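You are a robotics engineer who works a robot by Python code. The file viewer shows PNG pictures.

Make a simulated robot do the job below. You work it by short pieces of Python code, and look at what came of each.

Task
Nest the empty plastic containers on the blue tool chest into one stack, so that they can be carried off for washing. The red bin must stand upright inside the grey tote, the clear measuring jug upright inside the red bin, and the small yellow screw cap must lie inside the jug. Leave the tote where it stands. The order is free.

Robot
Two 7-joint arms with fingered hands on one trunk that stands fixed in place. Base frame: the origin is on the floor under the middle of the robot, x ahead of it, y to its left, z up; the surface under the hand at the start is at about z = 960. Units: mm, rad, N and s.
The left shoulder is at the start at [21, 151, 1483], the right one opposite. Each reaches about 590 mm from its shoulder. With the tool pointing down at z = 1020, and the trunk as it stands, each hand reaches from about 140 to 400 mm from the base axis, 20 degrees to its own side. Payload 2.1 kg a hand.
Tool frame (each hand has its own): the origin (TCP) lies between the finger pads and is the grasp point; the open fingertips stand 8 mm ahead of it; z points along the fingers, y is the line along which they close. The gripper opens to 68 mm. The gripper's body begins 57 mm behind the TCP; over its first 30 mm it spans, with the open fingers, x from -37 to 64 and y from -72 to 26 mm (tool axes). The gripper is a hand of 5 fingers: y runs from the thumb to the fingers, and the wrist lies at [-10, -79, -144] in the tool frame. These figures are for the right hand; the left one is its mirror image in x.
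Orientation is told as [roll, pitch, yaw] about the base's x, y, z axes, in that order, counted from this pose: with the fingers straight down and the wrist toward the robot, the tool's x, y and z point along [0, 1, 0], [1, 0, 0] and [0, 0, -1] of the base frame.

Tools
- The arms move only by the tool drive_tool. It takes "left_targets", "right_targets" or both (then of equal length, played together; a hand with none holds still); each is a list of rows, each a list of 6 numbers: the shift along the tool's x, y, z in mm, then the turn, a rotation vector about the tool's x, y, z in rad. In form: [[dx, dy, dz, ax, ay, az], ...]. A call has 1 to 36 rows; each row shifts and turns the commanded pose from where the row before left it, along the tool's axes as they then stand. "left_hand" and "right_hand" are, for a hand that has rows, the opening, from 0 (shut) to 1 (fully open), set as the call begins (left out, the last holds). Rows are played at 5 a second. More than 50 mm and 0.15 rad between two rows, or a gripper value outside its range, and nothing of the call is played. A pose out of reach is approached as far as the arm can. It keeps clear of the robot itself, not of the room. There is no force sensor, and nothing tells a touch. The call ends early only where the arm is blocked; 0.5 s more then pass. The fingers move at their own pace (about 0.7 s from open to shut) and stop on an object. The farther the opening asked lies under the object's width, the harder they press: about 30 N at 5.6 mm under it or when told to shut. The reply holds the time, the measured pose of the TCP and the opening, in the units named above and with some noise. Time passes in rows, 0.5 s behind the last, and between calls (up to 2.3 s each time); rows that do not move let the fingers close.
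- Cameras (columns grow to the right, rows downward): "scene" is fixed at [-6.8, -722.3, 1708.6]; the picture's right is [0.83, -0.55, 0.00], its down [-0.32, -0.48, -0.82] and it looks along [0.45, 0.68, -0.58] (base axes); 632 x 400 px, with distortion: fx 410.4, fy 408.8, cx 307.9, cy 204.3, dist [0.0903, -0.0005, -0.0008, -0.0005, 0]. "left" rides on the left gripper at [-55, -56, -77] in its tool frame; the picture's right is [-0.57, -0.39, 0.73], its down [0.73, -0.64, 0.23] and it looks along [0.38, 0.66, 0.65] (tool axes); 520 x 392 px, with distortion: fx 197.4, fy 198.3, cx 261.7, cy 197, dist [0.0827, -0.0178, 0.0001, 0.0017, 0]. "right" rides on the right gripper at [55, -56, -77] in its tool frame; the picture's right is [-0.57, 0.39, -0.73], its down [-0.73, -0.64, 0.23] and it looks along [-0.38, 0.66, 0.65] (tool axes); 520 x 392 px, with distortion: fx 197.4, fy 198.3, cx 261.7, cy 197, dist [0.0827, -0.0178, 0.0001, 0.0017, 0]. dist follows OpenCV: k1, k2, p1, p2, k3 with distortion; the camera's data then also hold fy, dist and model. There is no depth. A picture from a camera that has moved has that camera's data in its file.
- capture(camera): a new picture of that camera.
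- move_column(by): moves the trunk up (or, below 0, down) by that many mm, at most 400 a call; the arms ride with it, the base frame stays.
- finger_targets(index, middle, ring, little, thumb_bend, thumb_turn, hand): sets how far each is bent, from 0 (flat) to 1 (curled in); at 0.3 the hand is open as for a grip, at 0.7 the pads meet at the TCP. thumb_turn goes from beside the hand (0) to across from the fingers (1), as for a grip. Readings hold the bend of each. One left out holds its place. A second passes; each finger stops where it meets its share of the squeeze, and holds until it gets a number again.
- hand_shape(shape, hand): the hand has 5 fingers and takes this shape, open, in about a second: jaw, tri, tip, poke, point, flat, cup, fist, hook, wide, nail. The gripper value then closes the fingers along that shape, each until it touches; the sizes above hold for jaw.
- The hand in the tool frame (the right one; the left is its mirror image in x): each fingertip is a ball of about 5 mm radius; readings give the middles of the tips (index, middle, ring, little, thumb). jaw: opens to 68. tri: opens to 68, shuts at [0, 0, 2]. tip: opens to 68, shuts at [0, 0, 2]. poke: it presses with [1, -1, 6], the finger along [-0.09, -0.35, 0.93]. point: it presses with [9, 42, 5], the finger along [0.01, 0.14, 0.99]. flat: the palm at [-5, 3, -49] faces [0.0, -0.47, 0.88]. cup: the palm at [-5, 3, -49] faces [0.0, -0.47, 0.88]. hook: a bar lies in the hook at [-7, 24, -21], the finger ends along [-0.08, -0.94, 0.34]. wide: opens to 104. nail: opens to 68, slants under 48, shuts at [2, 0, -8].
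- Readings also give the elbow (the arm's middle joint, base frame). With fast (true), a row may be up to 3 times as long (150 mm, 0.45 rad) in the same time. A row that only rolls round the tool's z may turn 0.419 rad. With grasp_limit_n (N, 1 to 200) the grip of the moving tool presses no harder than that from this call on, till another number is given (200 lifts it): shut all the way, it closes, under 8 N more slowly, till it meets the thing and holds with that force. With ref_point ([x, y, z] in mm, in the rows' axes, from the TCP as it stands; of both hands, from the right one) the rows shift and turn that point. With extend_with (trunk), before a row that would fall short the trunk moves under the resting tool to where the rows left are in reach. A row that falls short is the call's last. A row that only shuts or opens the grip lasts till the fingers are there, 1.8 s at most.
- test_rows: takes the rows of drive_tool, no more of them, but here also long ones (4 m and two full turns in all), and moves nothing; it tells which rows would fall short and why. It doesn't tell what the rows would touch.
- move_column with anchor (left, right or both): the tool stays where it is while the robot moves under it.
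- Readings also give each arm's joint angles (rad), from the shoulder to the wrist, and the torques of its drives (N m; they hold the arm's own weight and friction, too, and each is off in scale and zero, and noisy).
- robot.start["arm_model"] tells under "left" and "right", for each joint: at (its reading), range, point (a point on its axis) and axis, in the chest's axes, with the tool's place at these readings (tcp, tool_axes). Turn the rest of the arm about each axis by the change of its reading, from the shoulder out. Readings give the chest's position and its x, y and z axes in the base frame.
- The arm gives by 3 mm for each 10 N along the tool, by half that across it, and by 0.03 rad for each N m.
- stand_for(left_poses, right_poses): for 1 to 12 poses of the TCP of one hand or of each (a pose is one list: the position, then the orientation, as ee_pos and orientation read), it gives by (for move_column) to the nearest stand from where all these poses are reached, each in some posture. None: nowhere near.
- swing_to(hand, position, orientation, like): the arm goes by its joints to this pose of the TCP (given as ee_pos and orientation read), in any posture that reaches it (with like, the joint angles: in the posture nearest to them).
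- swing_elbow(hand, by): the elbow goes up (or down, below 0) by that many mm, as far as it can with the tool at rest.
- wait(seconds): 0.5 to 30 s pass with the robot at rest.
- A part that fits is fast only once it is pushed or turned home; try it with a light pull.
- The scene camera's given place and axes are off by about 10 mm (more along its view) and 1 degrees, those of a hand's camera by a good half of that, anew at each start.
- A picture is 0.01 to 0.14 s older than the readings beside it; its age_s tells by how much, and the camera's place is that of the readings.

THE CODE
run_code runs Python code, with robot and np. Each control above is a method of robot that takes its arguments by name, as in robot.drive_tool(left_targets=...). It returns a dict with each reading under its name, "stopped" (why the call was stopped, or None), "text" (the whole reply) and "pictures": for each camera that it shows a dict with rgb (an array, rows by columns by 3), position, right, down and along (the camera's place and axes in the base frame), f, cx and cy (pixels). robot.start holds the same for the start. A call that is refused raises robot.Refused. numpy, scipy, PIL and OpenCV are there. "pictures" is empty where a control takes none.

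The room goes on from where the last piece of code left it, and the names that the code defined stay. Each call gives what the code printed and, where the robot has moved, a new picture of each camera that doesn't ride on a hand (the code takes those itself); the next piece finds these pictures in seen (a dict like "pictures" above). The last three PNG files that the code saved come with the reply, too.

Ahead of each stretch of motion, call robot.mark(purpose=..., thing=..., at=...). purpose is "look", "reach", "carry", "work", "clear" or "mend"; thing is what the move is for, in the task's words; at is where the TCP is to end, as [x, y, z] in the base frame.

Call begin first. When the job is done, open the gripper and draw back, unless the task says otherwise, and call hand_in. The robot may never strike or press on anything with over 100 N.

Request:
begin()

```text
The code runs in /workdir/runs/start0.
time: 0.0
left_ee_pos: [414.0, -48.7, 1492.9]
left_orientation: [0.002, 0.0, 0.001]
left_opening: 67.8
left_shape: jaw
left_bend: [0.3, 0.3, 0.3, 0.3, 0.3, 0.97]
left_fingertips: [[-4.1, 38.5, 3.2], [7.4, 38.4, 3.6], [18.0, 38.2, 0.5], [28.3, 37.3, -11.9], [0.7, -38.9, 0.7]]
left_joint angles: [1.995, -0.023, -1.48, 0.993, -1.813, 1.525, -2.129]
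left_joint torques: [6.28, 1.15, 1.74, 0.01, -0.2, -0.08, 0.01]
left_elbow: [219.7, 122.9, 1573.3]
right_ee_pos: [202.7, -289.7, 1346.8]
right_orientation: [0.001, 0.004, 0.002]
right_opening: 67.5
right_shape: jaw
right_bend: [0.3, 0.3, 0.3, 0.3, 0.3, 0.97]
right_fingertips: [[3.2, 38.1, 2.7], [-7.7, 39.2, 2.9], [-18.3, 39.0, -0.2], [-27.6, 37.2, -12.1], [0.4, -39.4, 1.4]]
right_joint angles: [0.293, 2.522, -0.923, 2.522, 0.553, -0.096, 1.532]
right_joint torques: [0.64, 3.61, 1.36, -0.88, -0.01, -0.01, 0.0]
right_elbow: [-11.4, -292.8, 1646.1]
trunk travel left (down, up): [-721.0, 182.0]
chest position: [5.9, -3.3, 1482.4]
chest axes: [[1.0, 0.0004, -0.0061], [-0.0004, 1.0, 0.0019], [0.0061, -0.0019, 1.0]]
at 0 s; pictures: scene
```

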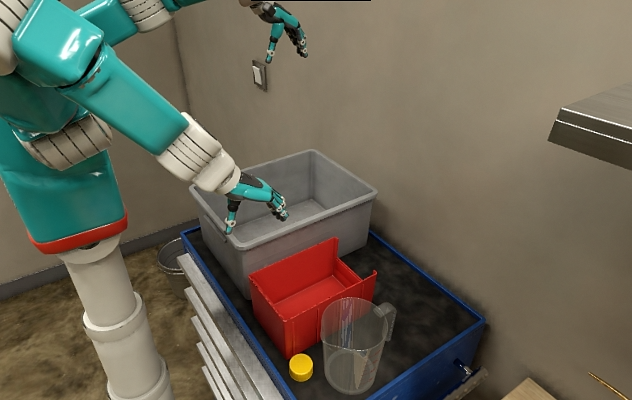

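```python
import cv2, json
from PIL import Image
print(robot.start.keys())
print(robot.start['text'])
print(robot.start['arm_model'])
P={}
for c in ['scene','left','right']:
    r=robot.capture(camera=c)
    p=r['pictures'][c]; P[c]=p
    print(c,{k:v for k,v in p.items() if k!='rgb'})
Image.fromarray(P['scene']['rgb']).crop((160,120,520,400)).resize((1440,1120),Image.LANCZOS).save('s.png')
Image.fromarray(P['left']['rgb']).resize((1040,784),Image.LANCZOS).save('l.png')
Image.fromarray(P['right']['rgb']).resize((1040,784),Image.LANCZOS).save('r.png')
```

```text
dict_keys(['stopped', 'text', 'time', 'left_ee_pos', 'left_orientation', 'left_opening', 'left_shape', 'left_bend', 'left_fingertips', 'left_joint angles', 'left_joint torques', 'left_elbow', 'right_ee_pos', 'right_orientation', 'right_opening', 'right_shape', 'right_bend', 'right_fingertips', 'right_joint angles', 'right_joint torques', 'right_elbow', 'trunk travel left (down, up)', 'chest position', 'chest axes', 'pictures', 'arm_model'])
time: 0.0
left_ee_pos: [414.0, -48.7, 1492.9]
left_orientation: [0.002, 0.0, 0.001]
left_opening: 67.8
left_shape: jaw
left_bend: [0.3, 0.3, 0.3, 0.3, 0.3, 0.97]
left_fingertips: [[-4.1, 38.5, 3.2], [7.4, 38.4, 3.6], [18.0, 38.2, 0.5], [28.3, 37.3, -11.9], [0.7, -38.9, 0.7]]
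left_joint angles: [1.995, -0.023, -1.48, 0.993, -1.813, 1.525, -2.129]
left_joint torques: [6.28, 1.15, 1.74, 0.01, -0.2, -0.08, 0.01]
left_elbow: [219.7, 122.9, 1573.3]
right_ee_pos: [202.7, -289.7, 1346.8]
right_orientation: [0.001, 0.004, 0.002]
right_opening: 67.5
right_shape: jaw
right_bend: [0.3, 0.3, 0.3, 0.3, 0.3, 0.97]
right_fingertips: [[3.2, 38.1, 2.7], [-7.7, 39.2, 2.9], [-18.3, 39.0, -0.2], [-27.6, 37.2, -12.1], [0.4, -39.4, 1.4]]
right_joint angles: [0.293, 2.522, -0.923, 2.522, 0.553, -0.096, 1.532]
right_joint torques: [0.64, 3.61, 1.36, -0.88, -0.01, -0.01, 0.0]
right_elbow: [-11.4, -292.8, 1646.1]
trunk travel left (down, up): [-721.0, 182.0]
chest position: [5.9, -3.3, 1482.4]
chest axes: [[1.0, 0.0004, -0.0061], [-0.0004, 1.0, 0.0019], [0.0061, -0.0019, 1.0]]
{'left': {'at': [1.99421, -0.02269, -1.48056, 0.99257, -1.81322, 1.52489, -2.13], 'range': [[-1.15192, 2.96706], [-0.40143, 2.56563], [-2.56563, 2.56563], [0.03491, 2.51327], [-2.86234, 2.86234], [-2.00713, 2.00713], [-3.00197, 3.00197]], 'point': [[15.7, 94.4, 0.1], [15.7, 153.6, 0.0], [75.3, 152.2, 27.0], [213.0, 123.6, 92.1], [262.1, 82.3, 118.5], [323.7, -33.6, 158.0], [357.1, -33.7, 114.4]], 'axis': [[0.0, -1.0, 0.0019], [-0.4135, 0.0017, 0.9105], [-0.9103, 0.0219, -0.4134], [0.4099, -0.0917, -0.9075], [-0.4491, 0.8457, -0.2883], [0.6723, 0.5323, 0.5144], [-0.6085, 0.0017, 0.7936]], 'slides': [False, False, False, False, False, False, False], 'tcp': [404.1, -43.8, 14.9], 'tool_axes': [[-0.0006, 1.0, -0.0026], [1.0, 0.0007, 0.0084], [0.0084, -0.0026, -1.0]]}, 'right': {'at': [0.29356, 2.52113, -0.9238, 2.52252, 0.55257, -0.09617, 1.53327], 'range': [[-1.15192, 2.96706], [-0.40143, 2.56563], [-2.56563, 2.56563], [0.03491, 2.51327], [-2.86234, 2.86234], [-2.00713, 2.00713], [-3.00197, 3.00197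]], 'point': [[15.7, -88.9, 0.4], [15.7, -148.1, 0.5], [0.1, -186.1, 51.6], [-18.2, -291.2, 163.9], [32.2, -307.0, 119.0], [115.3, -294.0, 10.8], [148.7, -294.0, -32.9]], 'axis': [[0.0, -1.0, 0.0019], [-0.9564, -0.0005, -0.2921], [-0.2377, -0.5799, 0.7792], [0.6607, 0.4915, 0.5673], [0.6067, 0.0953, -0.7892], [0.7944, -0.036, 0.6064], [0.6067, -0.0007, -0.7949]], 'slides': [False, False, False, False, False, False, False], 'tcp': [195.4, -284.2, -132.5], 'tool_axes': [[-0.0008, 1.0, -0.0015], [1.0, 0.0008, 0.0062], [0.0062, -0.0015, -1.0]]}}
scene {'position': array([  -6.8, -722.3, 1708.6]), 'right': array([ 0.8344, -0.5512,  0.    ]), 'down': array([-0.3184, -0.4819, -0.8163]), 'along': array([ 0.45  ,  0.6811, -0.5776]), 'f': 410.4, 'cx': 307.9, 'cy': 204.3, 'fy': 408.8, 'dist': array([ 0.0903, -0.0005, -0.0008, -0.0005,  0.    ]), 'model': 'radial', 'age_s': 0.122}
left {'position': array([ 358.6, -105.2, 1570. ]), 'right': array([-0.3869, -0.5657, -0.7282]), 'down': array([-0.6408,  0.7328, -0.2288]), 'along': array([ 0.6631,  0.3782, -0.646 ]), 'f': 197.4, 'cx': 261.7, 'cy': 197.0, 'fy': 198.3, 'dist': array([ 0.0827, -0.0178,  0.0001,  0.0017,  0.    ]), 'model': 'radial', 'age_s': 0.128}
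right {'position': array([ 149.1, -234.1, 1424.6]), 'right': array([ 0.3918, -0.5663,  0.7252]), 'down': array([-0.6396, -0.7342, -0.2278]), 'along': array([ 0.6614, -0.3745, -0.6498]), 'f': 197.4, 'cx': 261.7, 'cy': 197.0, 'fy': 198.3, 'dist': array([ 0.0827, -0.0178,  0.0001,  0.0017,  0.    ]), 'model': 'radial', 'age_s': 0.105}
at 0 s; pictures: s.png, l.png, r.png
```

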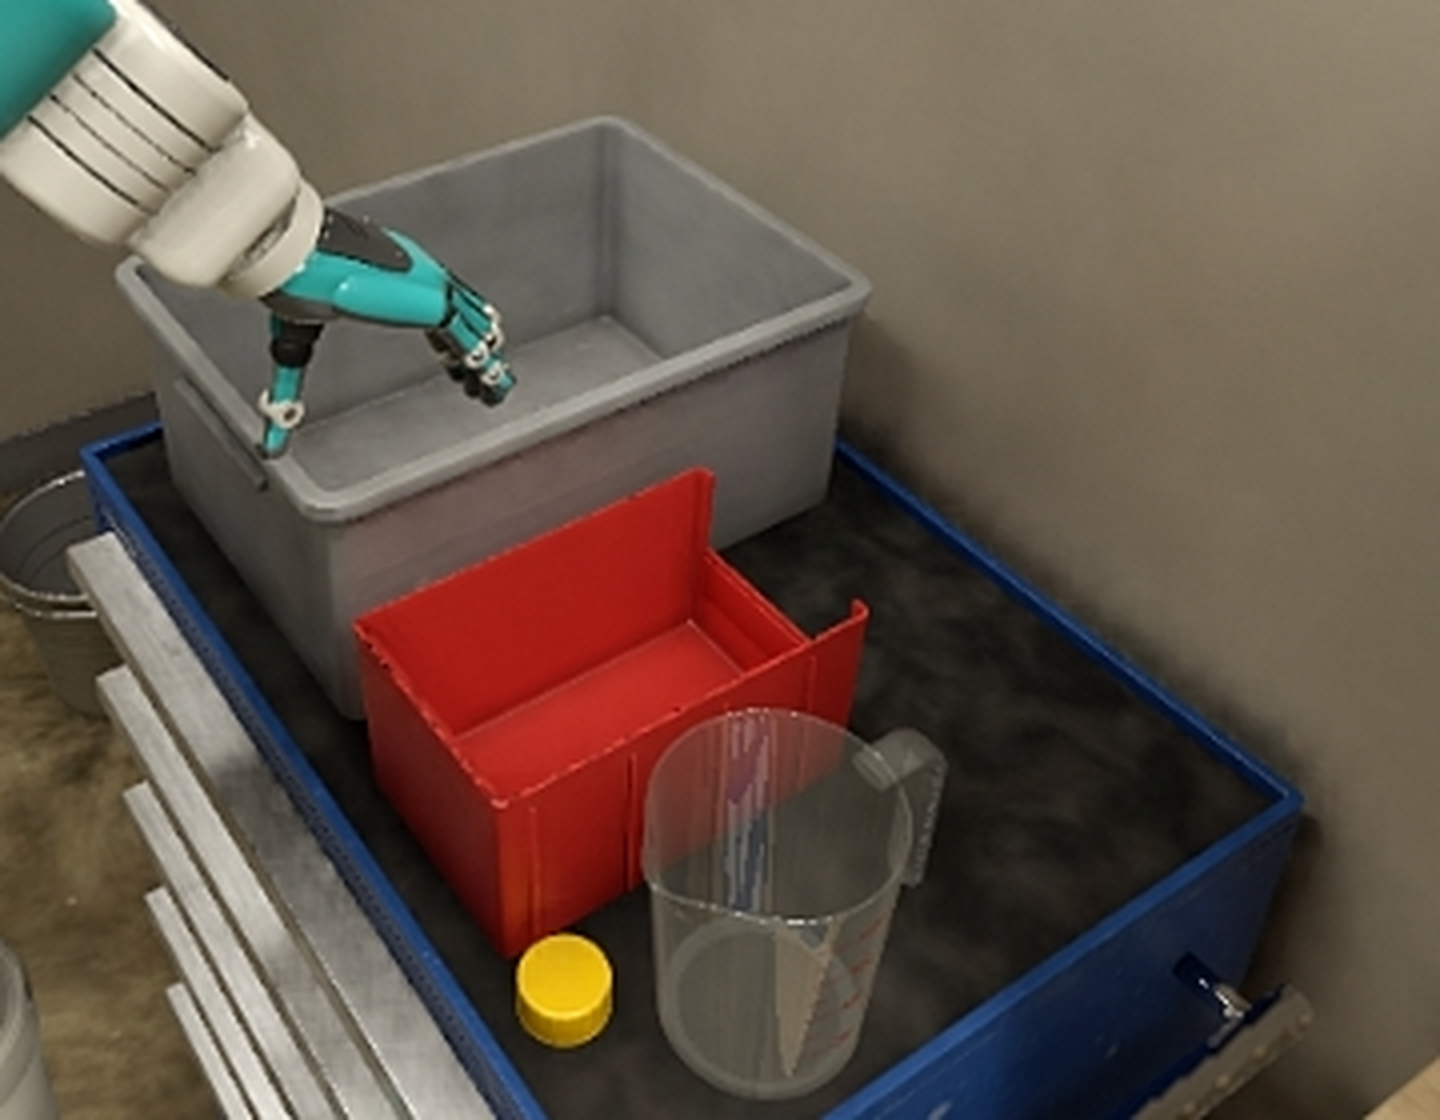

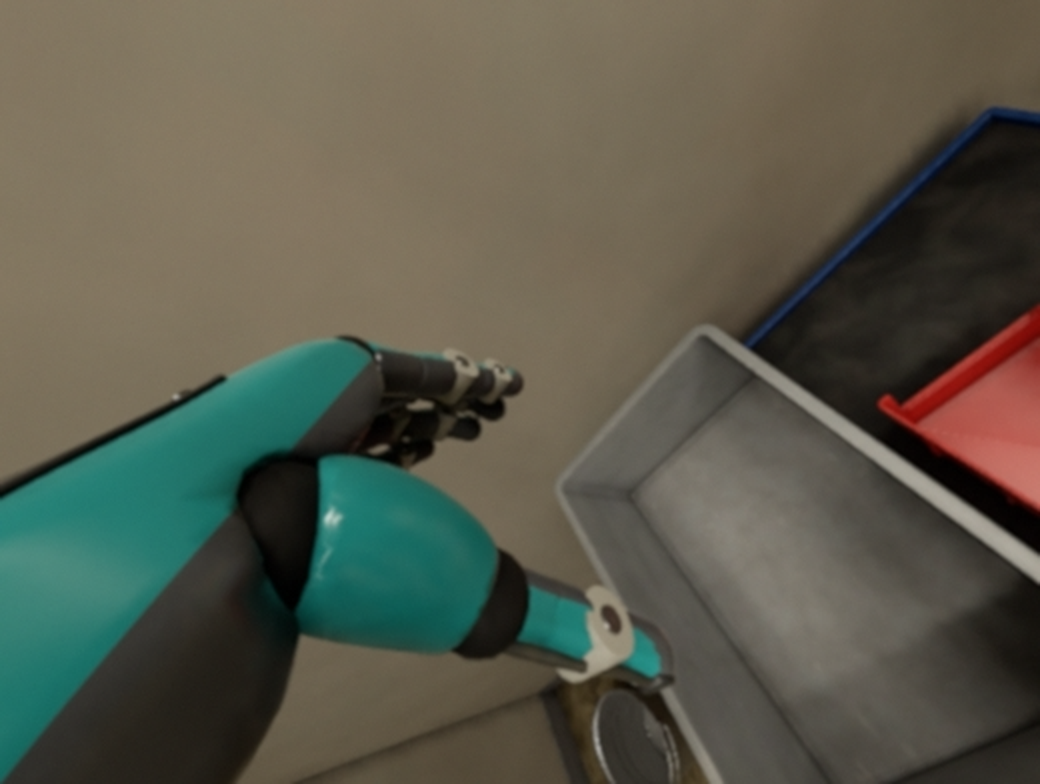

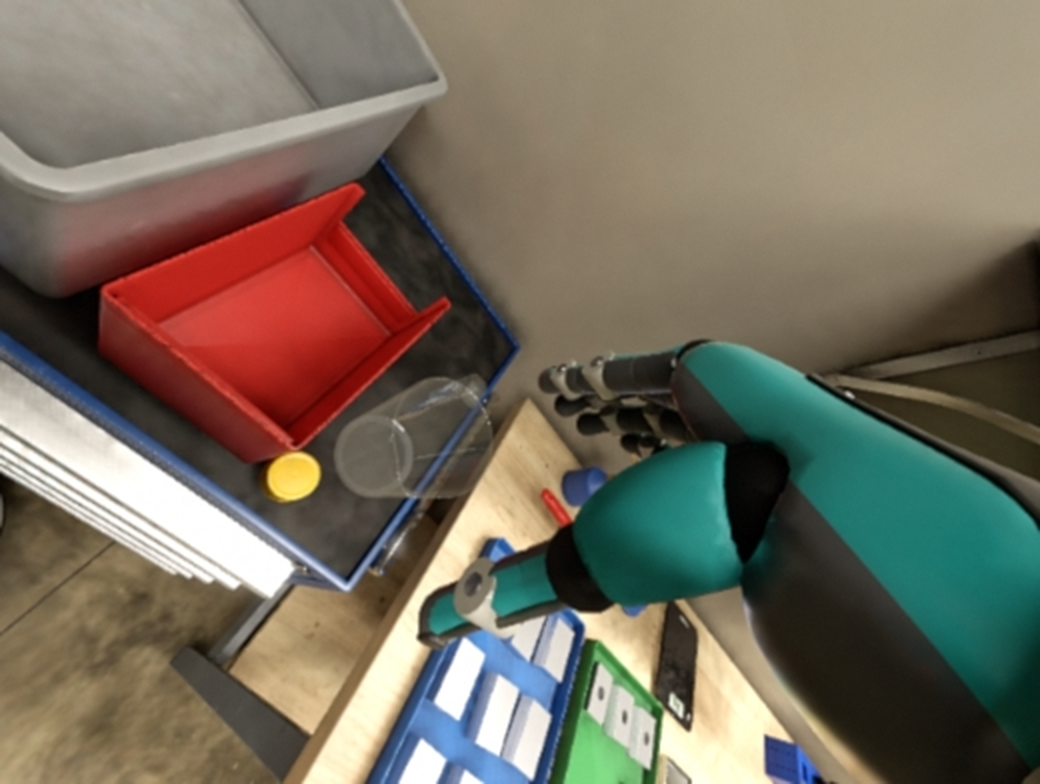

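```python
from PIL import ImageDraw
from scipy.spatial.transform import Rotation as Rot
from scipy.optimize import least_squares
def K(p): return np.array([[p['f'],0,p['cx']],[0,p.get('fy',p['f']),p['cy']],[0,0,1.]])
def Rc(p):
    M=np.array([p['right'],p['down'],p['along']],float)
    u,s,vt=np.linalg.svd(M); return u@vt
def ray(p,uv):
    x=cv2.undistortPointsIter(np.array([[uv]],float),K(p),np.array(p['dist'],float),None,None,(3,100,1e-9))[0,0]
    d=Rc(p).T@np.array([x[0],x[1],1.]); return np.array(p['position'],float),d/np.linalg.norm(d)
def proj(p,X):
    X=np.atleast_2d(np.array(X,float)); c=(X-p['position'])@Rc(p).T
    uv,_=cv2.projectPoints(c,np.zeros(3),np.zeros(3),K(p),np.array(p['dist'],float)); return uv[:,0]
def onz(p,uv,z):
    o,d=ray(p,uv); return o+d*(z-o[2])/d[2]
def tri(*obs):
    A=np.zeros((3,3));b=np.zeros(3);rs=[]
    for p,uv in obs:
        o,d=ray(p,uv);M=np.eye(3)-np.outer(d,d);A+=M;b+=M@o;rs.append((o,M))
    X=np.linalg.solve(A,b); return X,[round(float(np.linalg.norm(M@(X-o))),1) for o,M in rs]
def crop(p,box,s,name,grid=10,pts=None,lines=None,gain=1.0):
    a=np.clip(p['rgb'].astype(float)*gain,0,255).astype(np.uint8)
    im=Image.fromarray(a).crop(box).resize(((box[2]-box[0])*s,(box[3]-box[1])*s),Image.BICUBIC)
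    d=ImageDraw.Draw(im)
    T=lambda u,v:((u-box[0]+.5)*s,(v-box[1]+.5)*s)
    if grid:
        for u in range(-(-box[0]//grid)*grid,box[2],grid):
            x,_=T(u,0); d.line([(x,0),(x,8)],fill='cyan'); d.text((x+2,8),str(u),fill='cyan')
            for v in range(-(-box[1]//grid)*grid,box[3],grid):
                x,y=T(u,v); d.ellipse([x-1,y-1,x+1,y+1],fill='cyan')
        for v in range(-(-box[1]//grid)*grid,box[3],grid):
            _,y=T(0,v); d.line([(0,y),(8,y)],fill='cyan'); d.text((10,y-5),str(v),fill='cyan')
    if pts is not None:
        for q in pts:
            x,y=T(*q); d.ellipse([x-2,y-2,x+2,y+2],outline='lime')
    if lines is not None:
        for L in lines: d.line([T(*q) for q in L],fill='lime',width=1)
    im.save(name)
np.set_printoptions(precision=1,suppress=True)
crop(P['scene'],(235,225,405,400),7,'s.png')
crop(P['right'],(35,80,265,265),6,'r.png')
crop(P['left'],(265,40,520,392),4,'l.png',grid=20)
```

```text
at 0 s; pictures: s.png, r.png, l.png
```

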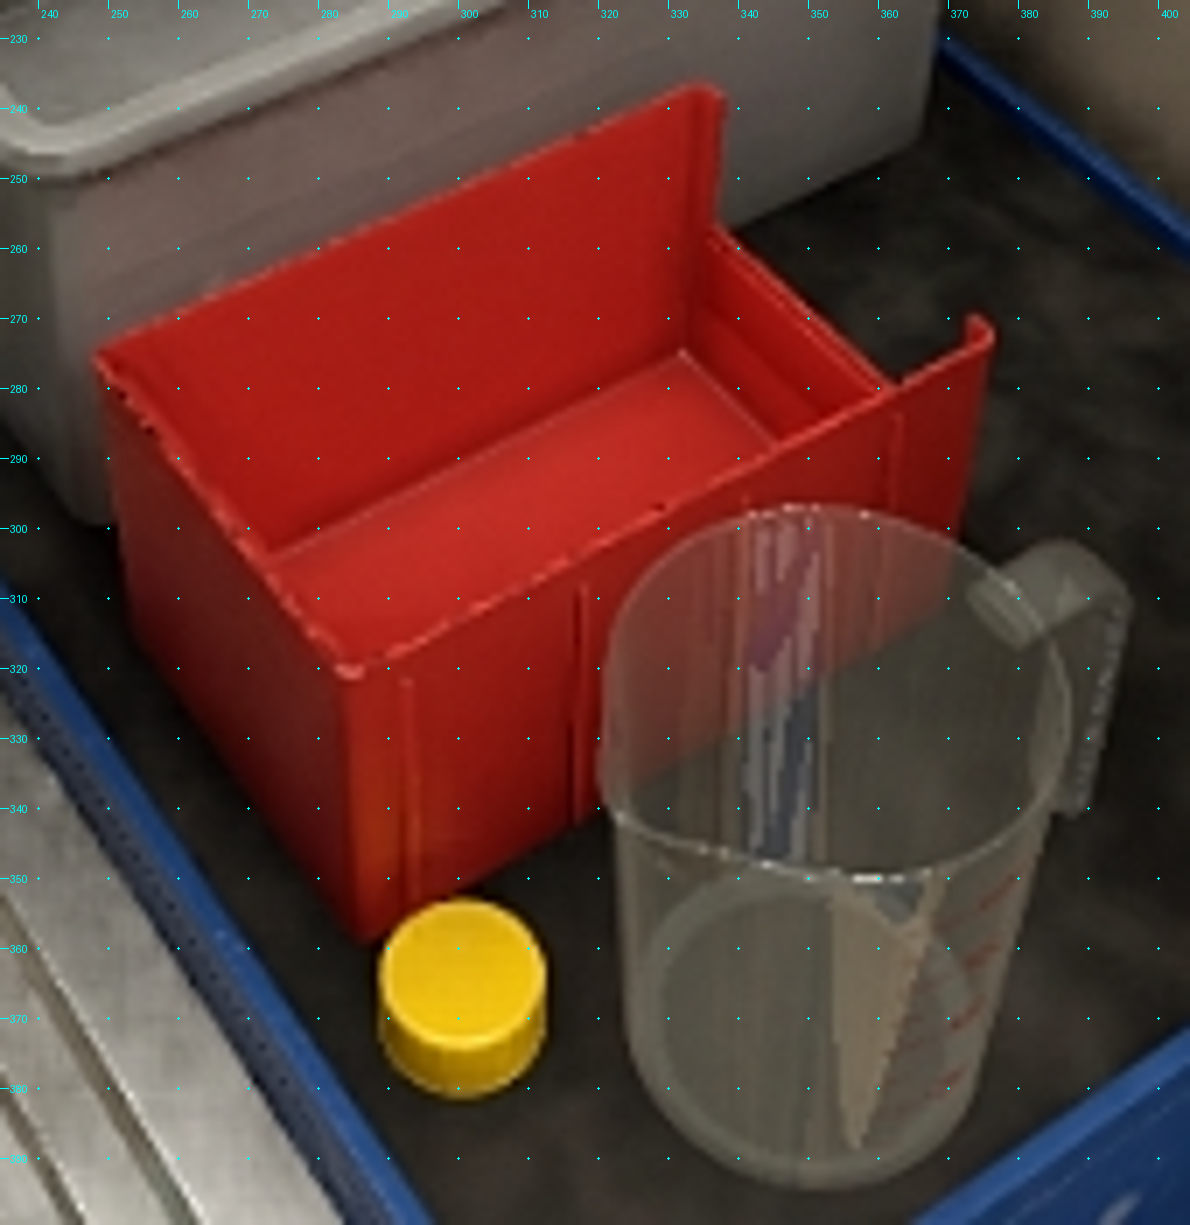

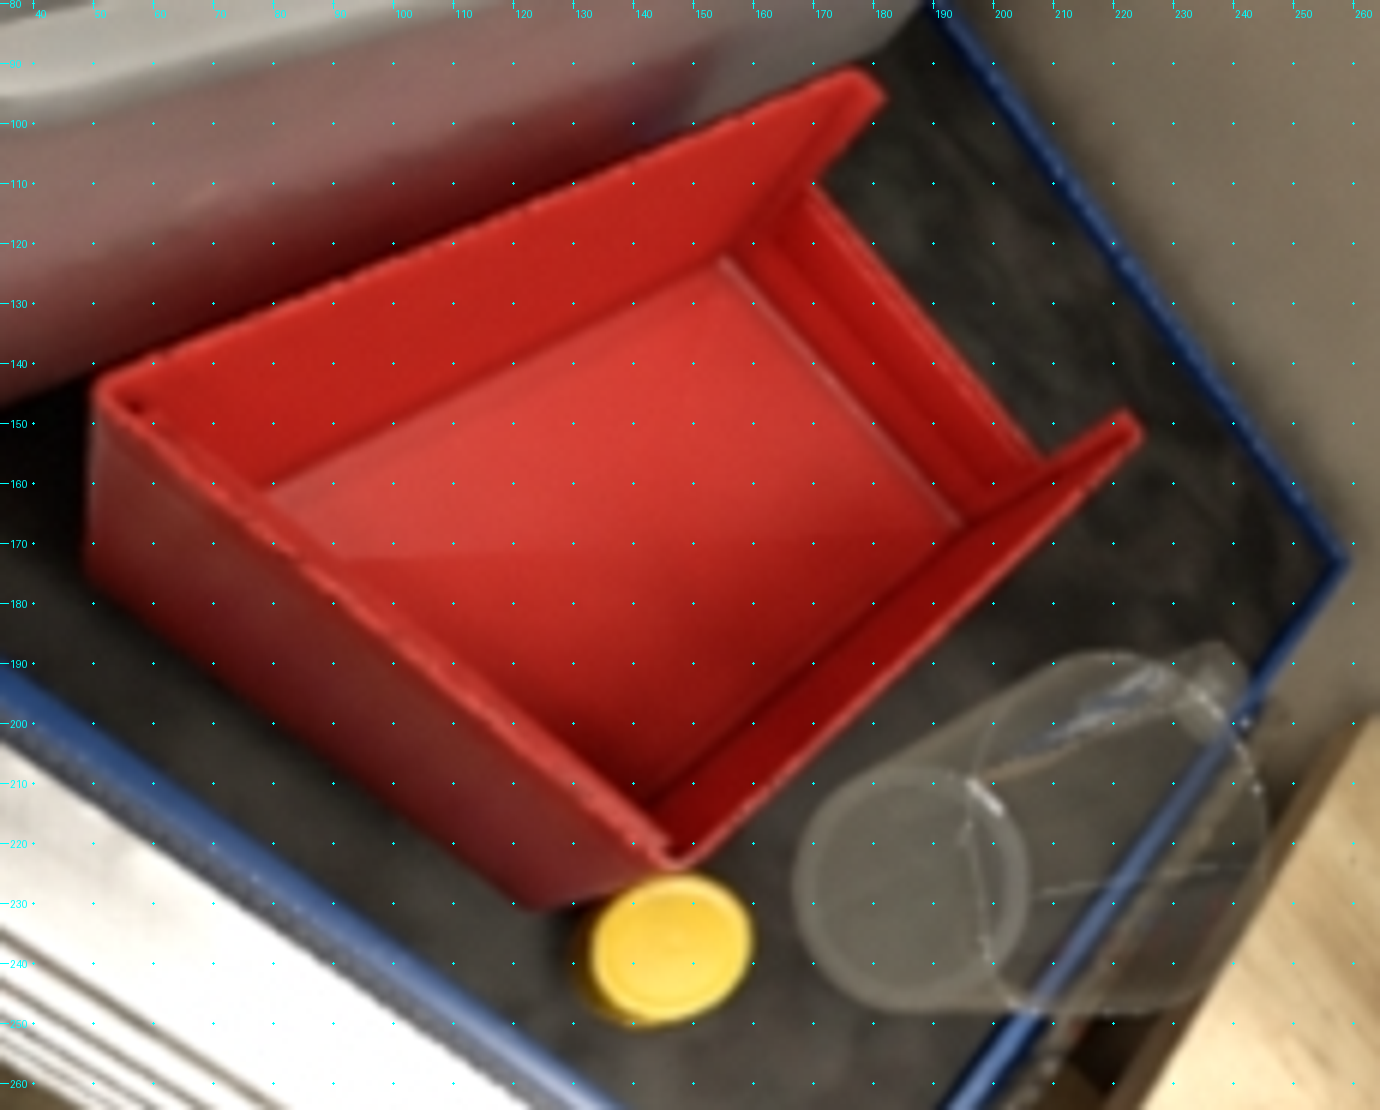

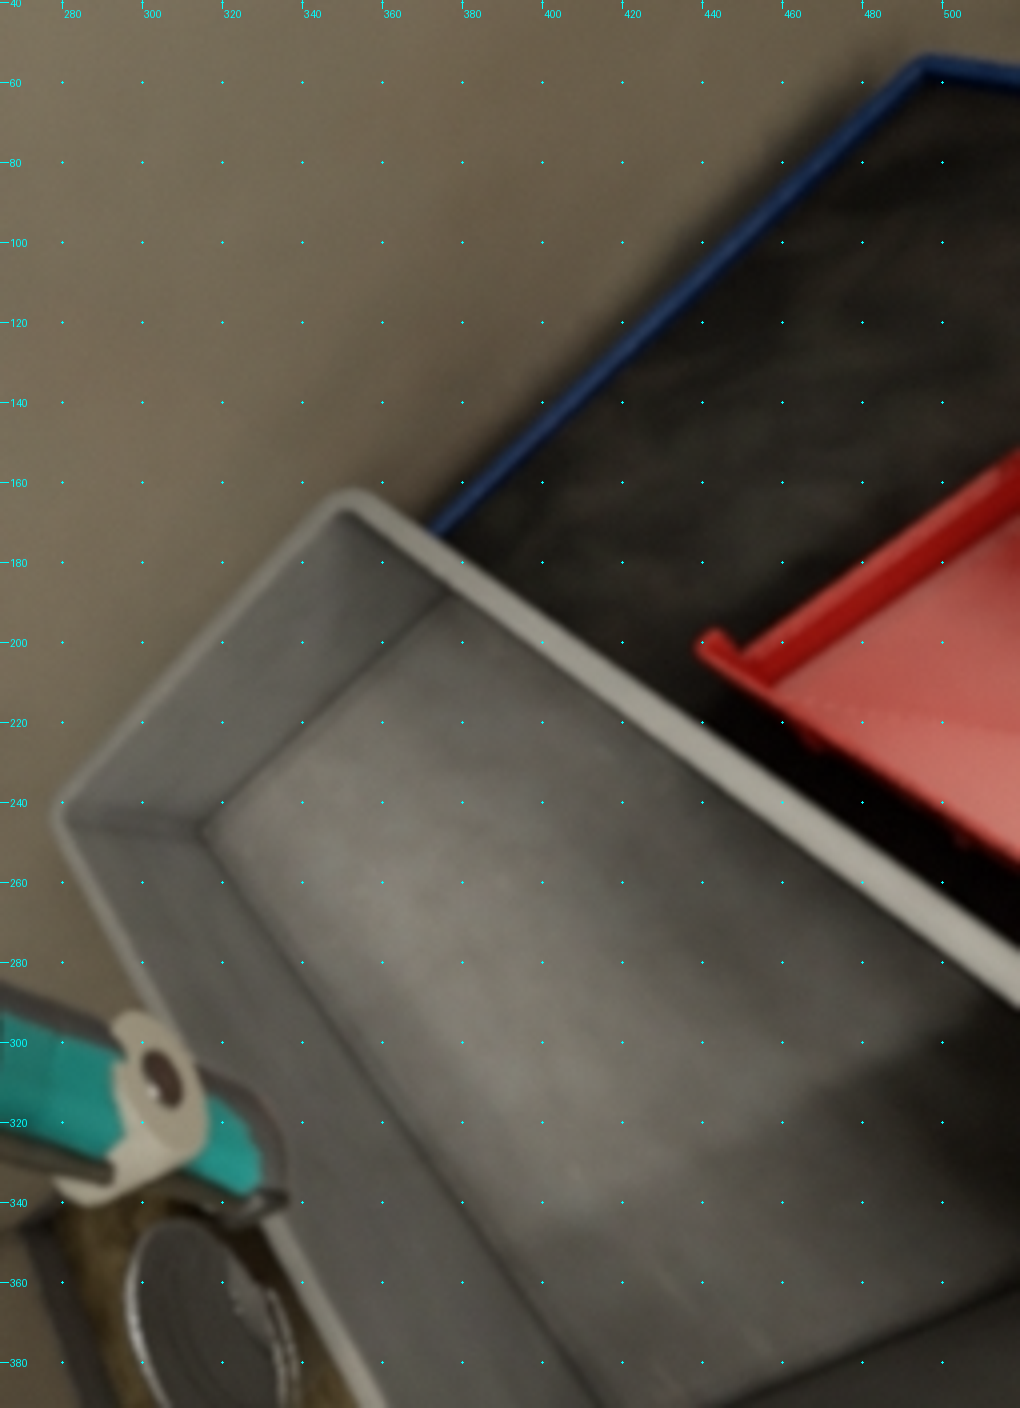

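```python
S,Rr,L=P['scene'],P['right'],P['left']
pts={
'bin near-left top':[(S,(248.5,275.5)),(Rr,(51,144))],
'bin near-right top':[(S,(284.5,320.5)),(Rr,(147,223.5))],
'bin far-left top':[(S,(335,237)),(Rr,(177.5,91.5)),(L,(439,201))],
'bin far-right top':[(S,(376,272.5)),(Rr,(224.5,151.5))],
'bin far-left floor':[(S,(332,275)),(Rr,(154.5,122.5))],
'bin near-right bottom':[(S,(286,359)),(Rr,(123,231))],
'bin near-left bottom':[(S,(253.5,315)),(Rr,(49,175))],
'bin low left':[(S,(337,257)),(Rr,(170,110.5))],
'cap top':[(S,(300.6,363.6)),(Rr,(146.5,237.3))],
'jug bottom':[(S,(349.5,372)),(Rr,(186.3,227))],
'jug top':[(S,(354,323.5)),(Rr,(221,218))],
'chest far right':[(S,(485,320)),(Rr,(258.5,173)),(L,(495,54))],
'tote far right':[(S,(377,191.5)),(Rr,(222,42)),(L,(352,162))],
'tote far left':[(S,(312.5,149)),(L,(277.5,243))],
'tote floor far left':[(S,(311.5,199)),(L,(315,247))],
'tote near right':[(S,(241,247)),(Rr,(27,93))],
}
for k,v in pts.items(): print(k,*tri(*v))
crop(P['scene'],(170,135,400,310),6,'s.png')
crop(P['right'],(0,0,260,160),5,'r.png')
crop(P['right'],(120,170,270,310),8,'l.png',gain=1.4)
```

```text
bin near-left top [ 243.3 -138.5 1091. ] [13.4, 13.4]
bin near-right top [ 245.9 -278.5 1088.9] [11.9, 11.9]
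bin far-left top [ 471.3 -137.6 1091.5] [14.8, 7.1, 8.2]
bin far-right top [ 461.7 -280.  1099.1] [9.3, 9.3]
bin far-left floor [ 450.9 -148.7  988.9] [11.2, 11.2]
bin near-right bottom [ 248.3 -275.6  965.1] [12.9, 12.9]
bin near-left bottom [ 245.9 -139.4  964.8] [14.5, 14.5]
bin low left [ 456.3 -155.5 1050.7] [10.3, 10.3]
cap top [ 260.3 -310.9  984.1] [12.3, 12.3]
jug bottom [ 339.9 -364.1  958.9] [11.4, 11.4]
jug top [ 337.7 -363.  1105.3] [9.0, 9.0]
chest far right [ 661.4 -432.3  974.7] [12.1, 5.9, 8.0]
tote far right [ 619.1 -105.3 1148.3] [12.1, 3.3, 9.3]
tote far left [ 624.1  186.2 1135.1] [12.4, 12.4]
tote floor far left [618.8 179.5 957.2] [13.6, 13.6]
tote near right [ 244.2 -112.3 1152.1] [13.6, 13.6]
at 0 s; pictures: s.png, r.png, l.png
```

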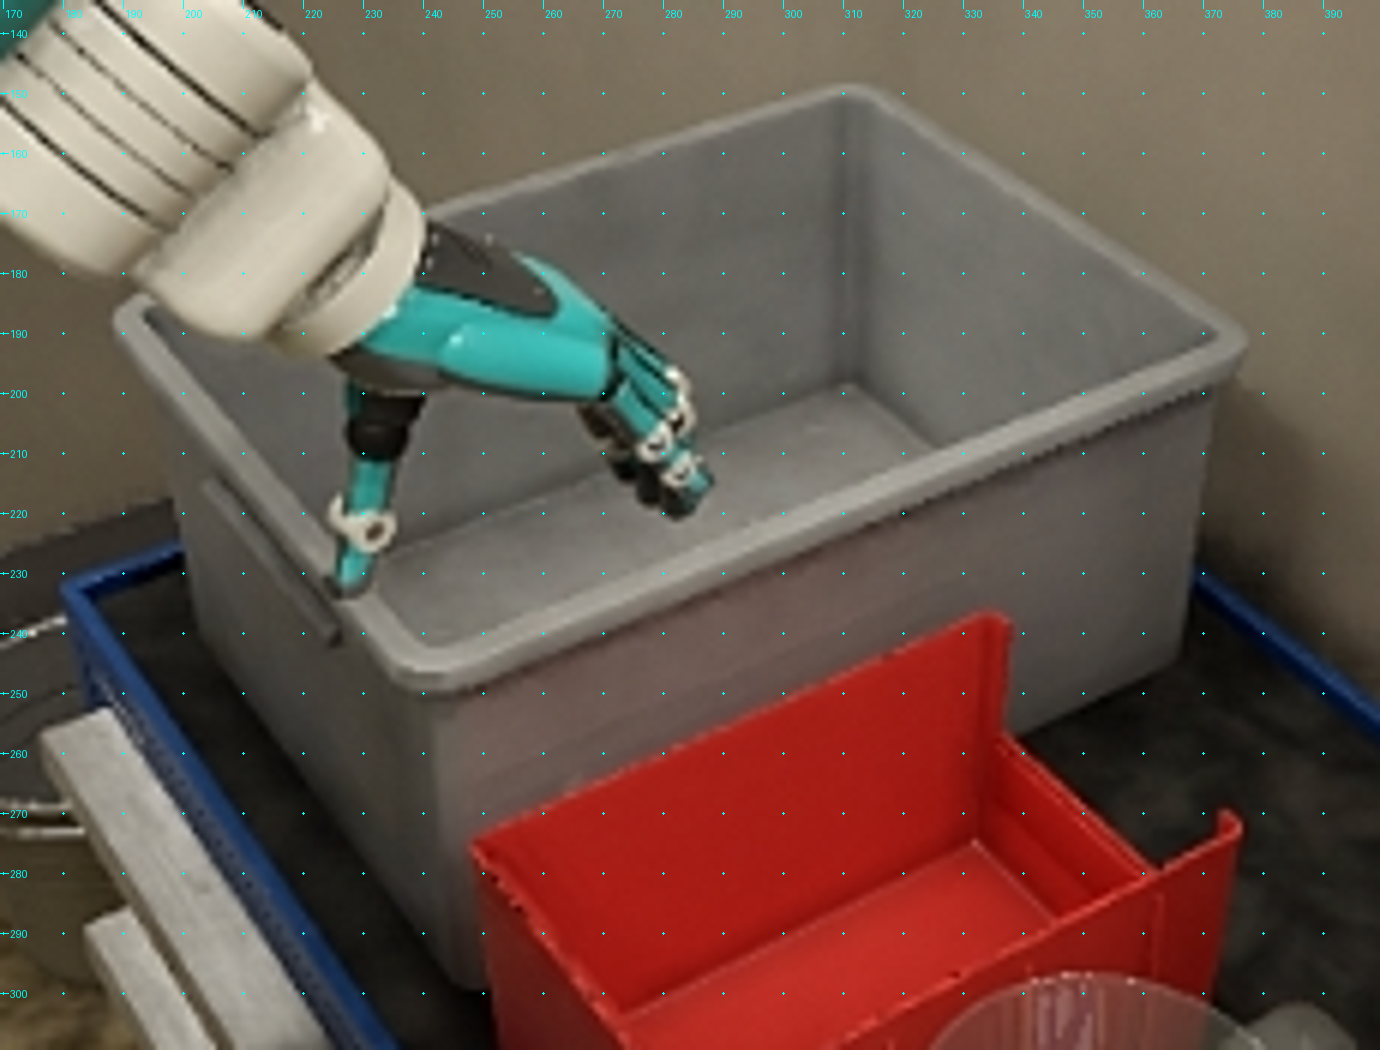

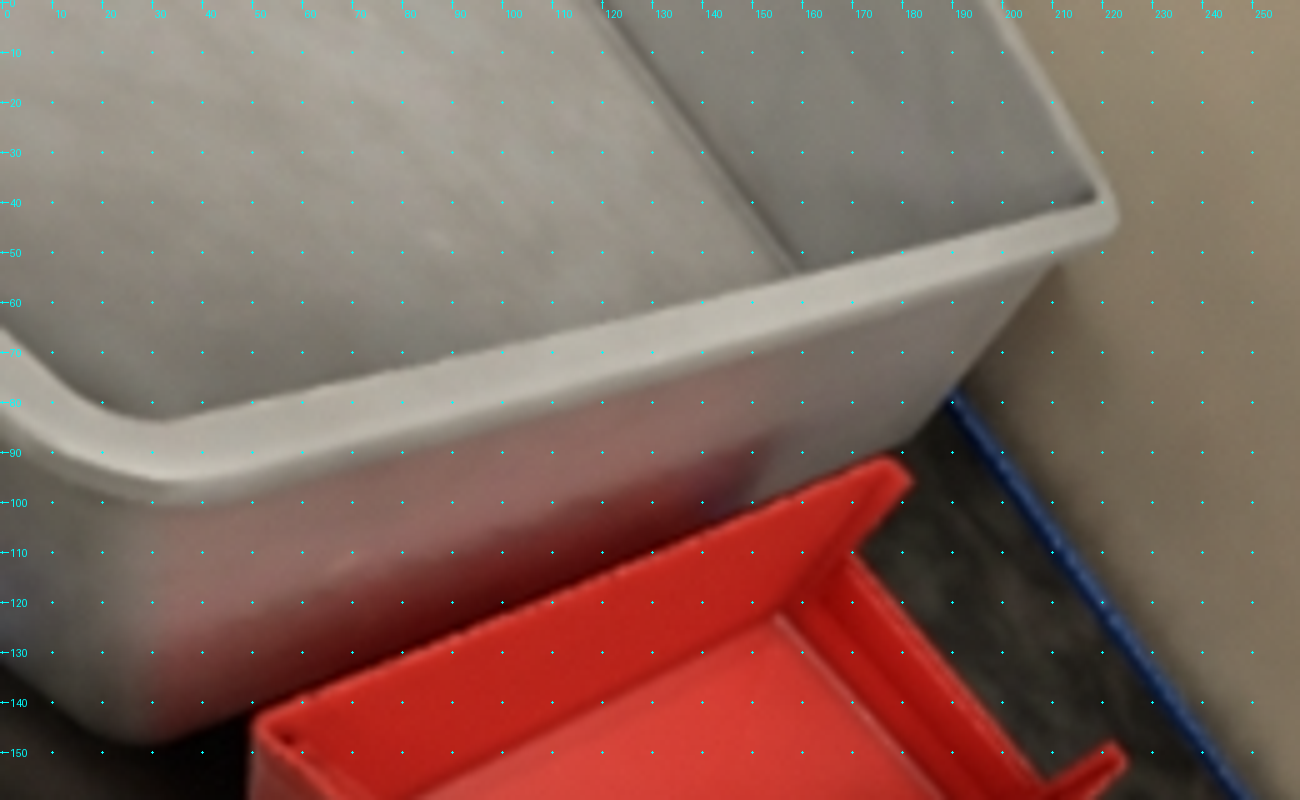

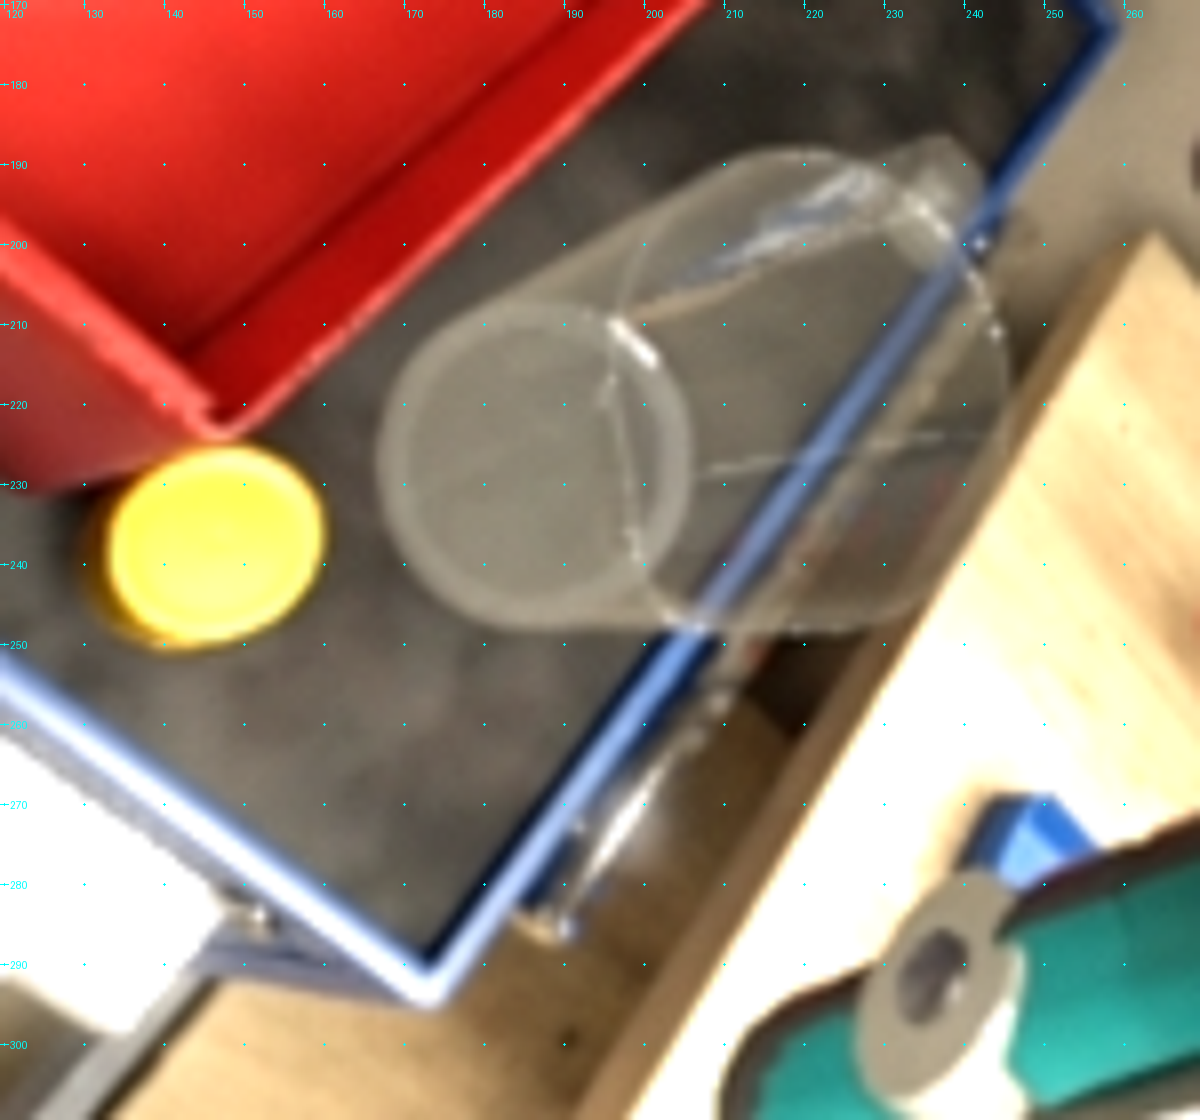

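```python
B0=np.array([[0,1,0],[1,0,0],[0,0,-1.]]).T
def Rtool(rpy): return Rot.from_euler('xyz',rpy).as_matrix()@B0
def rpy_of(R): return Rot.from_matrix(R@B0.T).as_euler('xyz')
def pose(r,h): return np.array(r[h+'_ee_pos'],float),Rtool(r[h+'_orientation'])
def tips(r,h):
    p,R=pose(r,h); return p+np.array(r[h+'_fingertips'])@R.T
st=robot.start
tr,tl=tips(st,'right'),tips(st,'left')
print(proj(S,tr),proj(S,tl),proj(Rr,tr),proj(L,tl),sep='\n')
crop(S,(210,170,310,250),10,'a.png',pts=proj(S,tr))
crop(S,(240,0,330,75),10,'b.png',pts=proj(S,tl))
crop(Rr,(195,160,370,335),6,'c.png',pts=proj(Rr,tr))
crop(L,(160,160,350,360),5,'d.png',pts=proj(L,tl),gain=1.5)
a=Image.open('a.png');b=Image.open('b.png');im=Image.new('RGB',(1900,800));im.paste(a,(0,0));im.paste(b,(1000,0));im.save('s.png')
Image.open('c.png').save('r.png');Image.open('d.png').save('l.png')
```

```text
[[285.6 210.1]
 [290.  213.6]
 [293.6 215.5]
 [295.8 212.5]
 [239.4 228. ]]
[[315.3  52. ]
 [311.9  50.8]
 [308.8  47.8]
 [305.4  39.8]
 [278.7  56.5]]
[[272.2 194.2]
 [281.1 204.9]
 [292.5 215.1]
 [313.6 223.7]
 [210.7 321.4]]
[[250.6 192. ]
 [242.2 204.5]
 [230.9 214.6]
 [208.4 223. ]
 [305.9 318.3]]
at 0 s; pictures: s.png, r.png, l.png
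```

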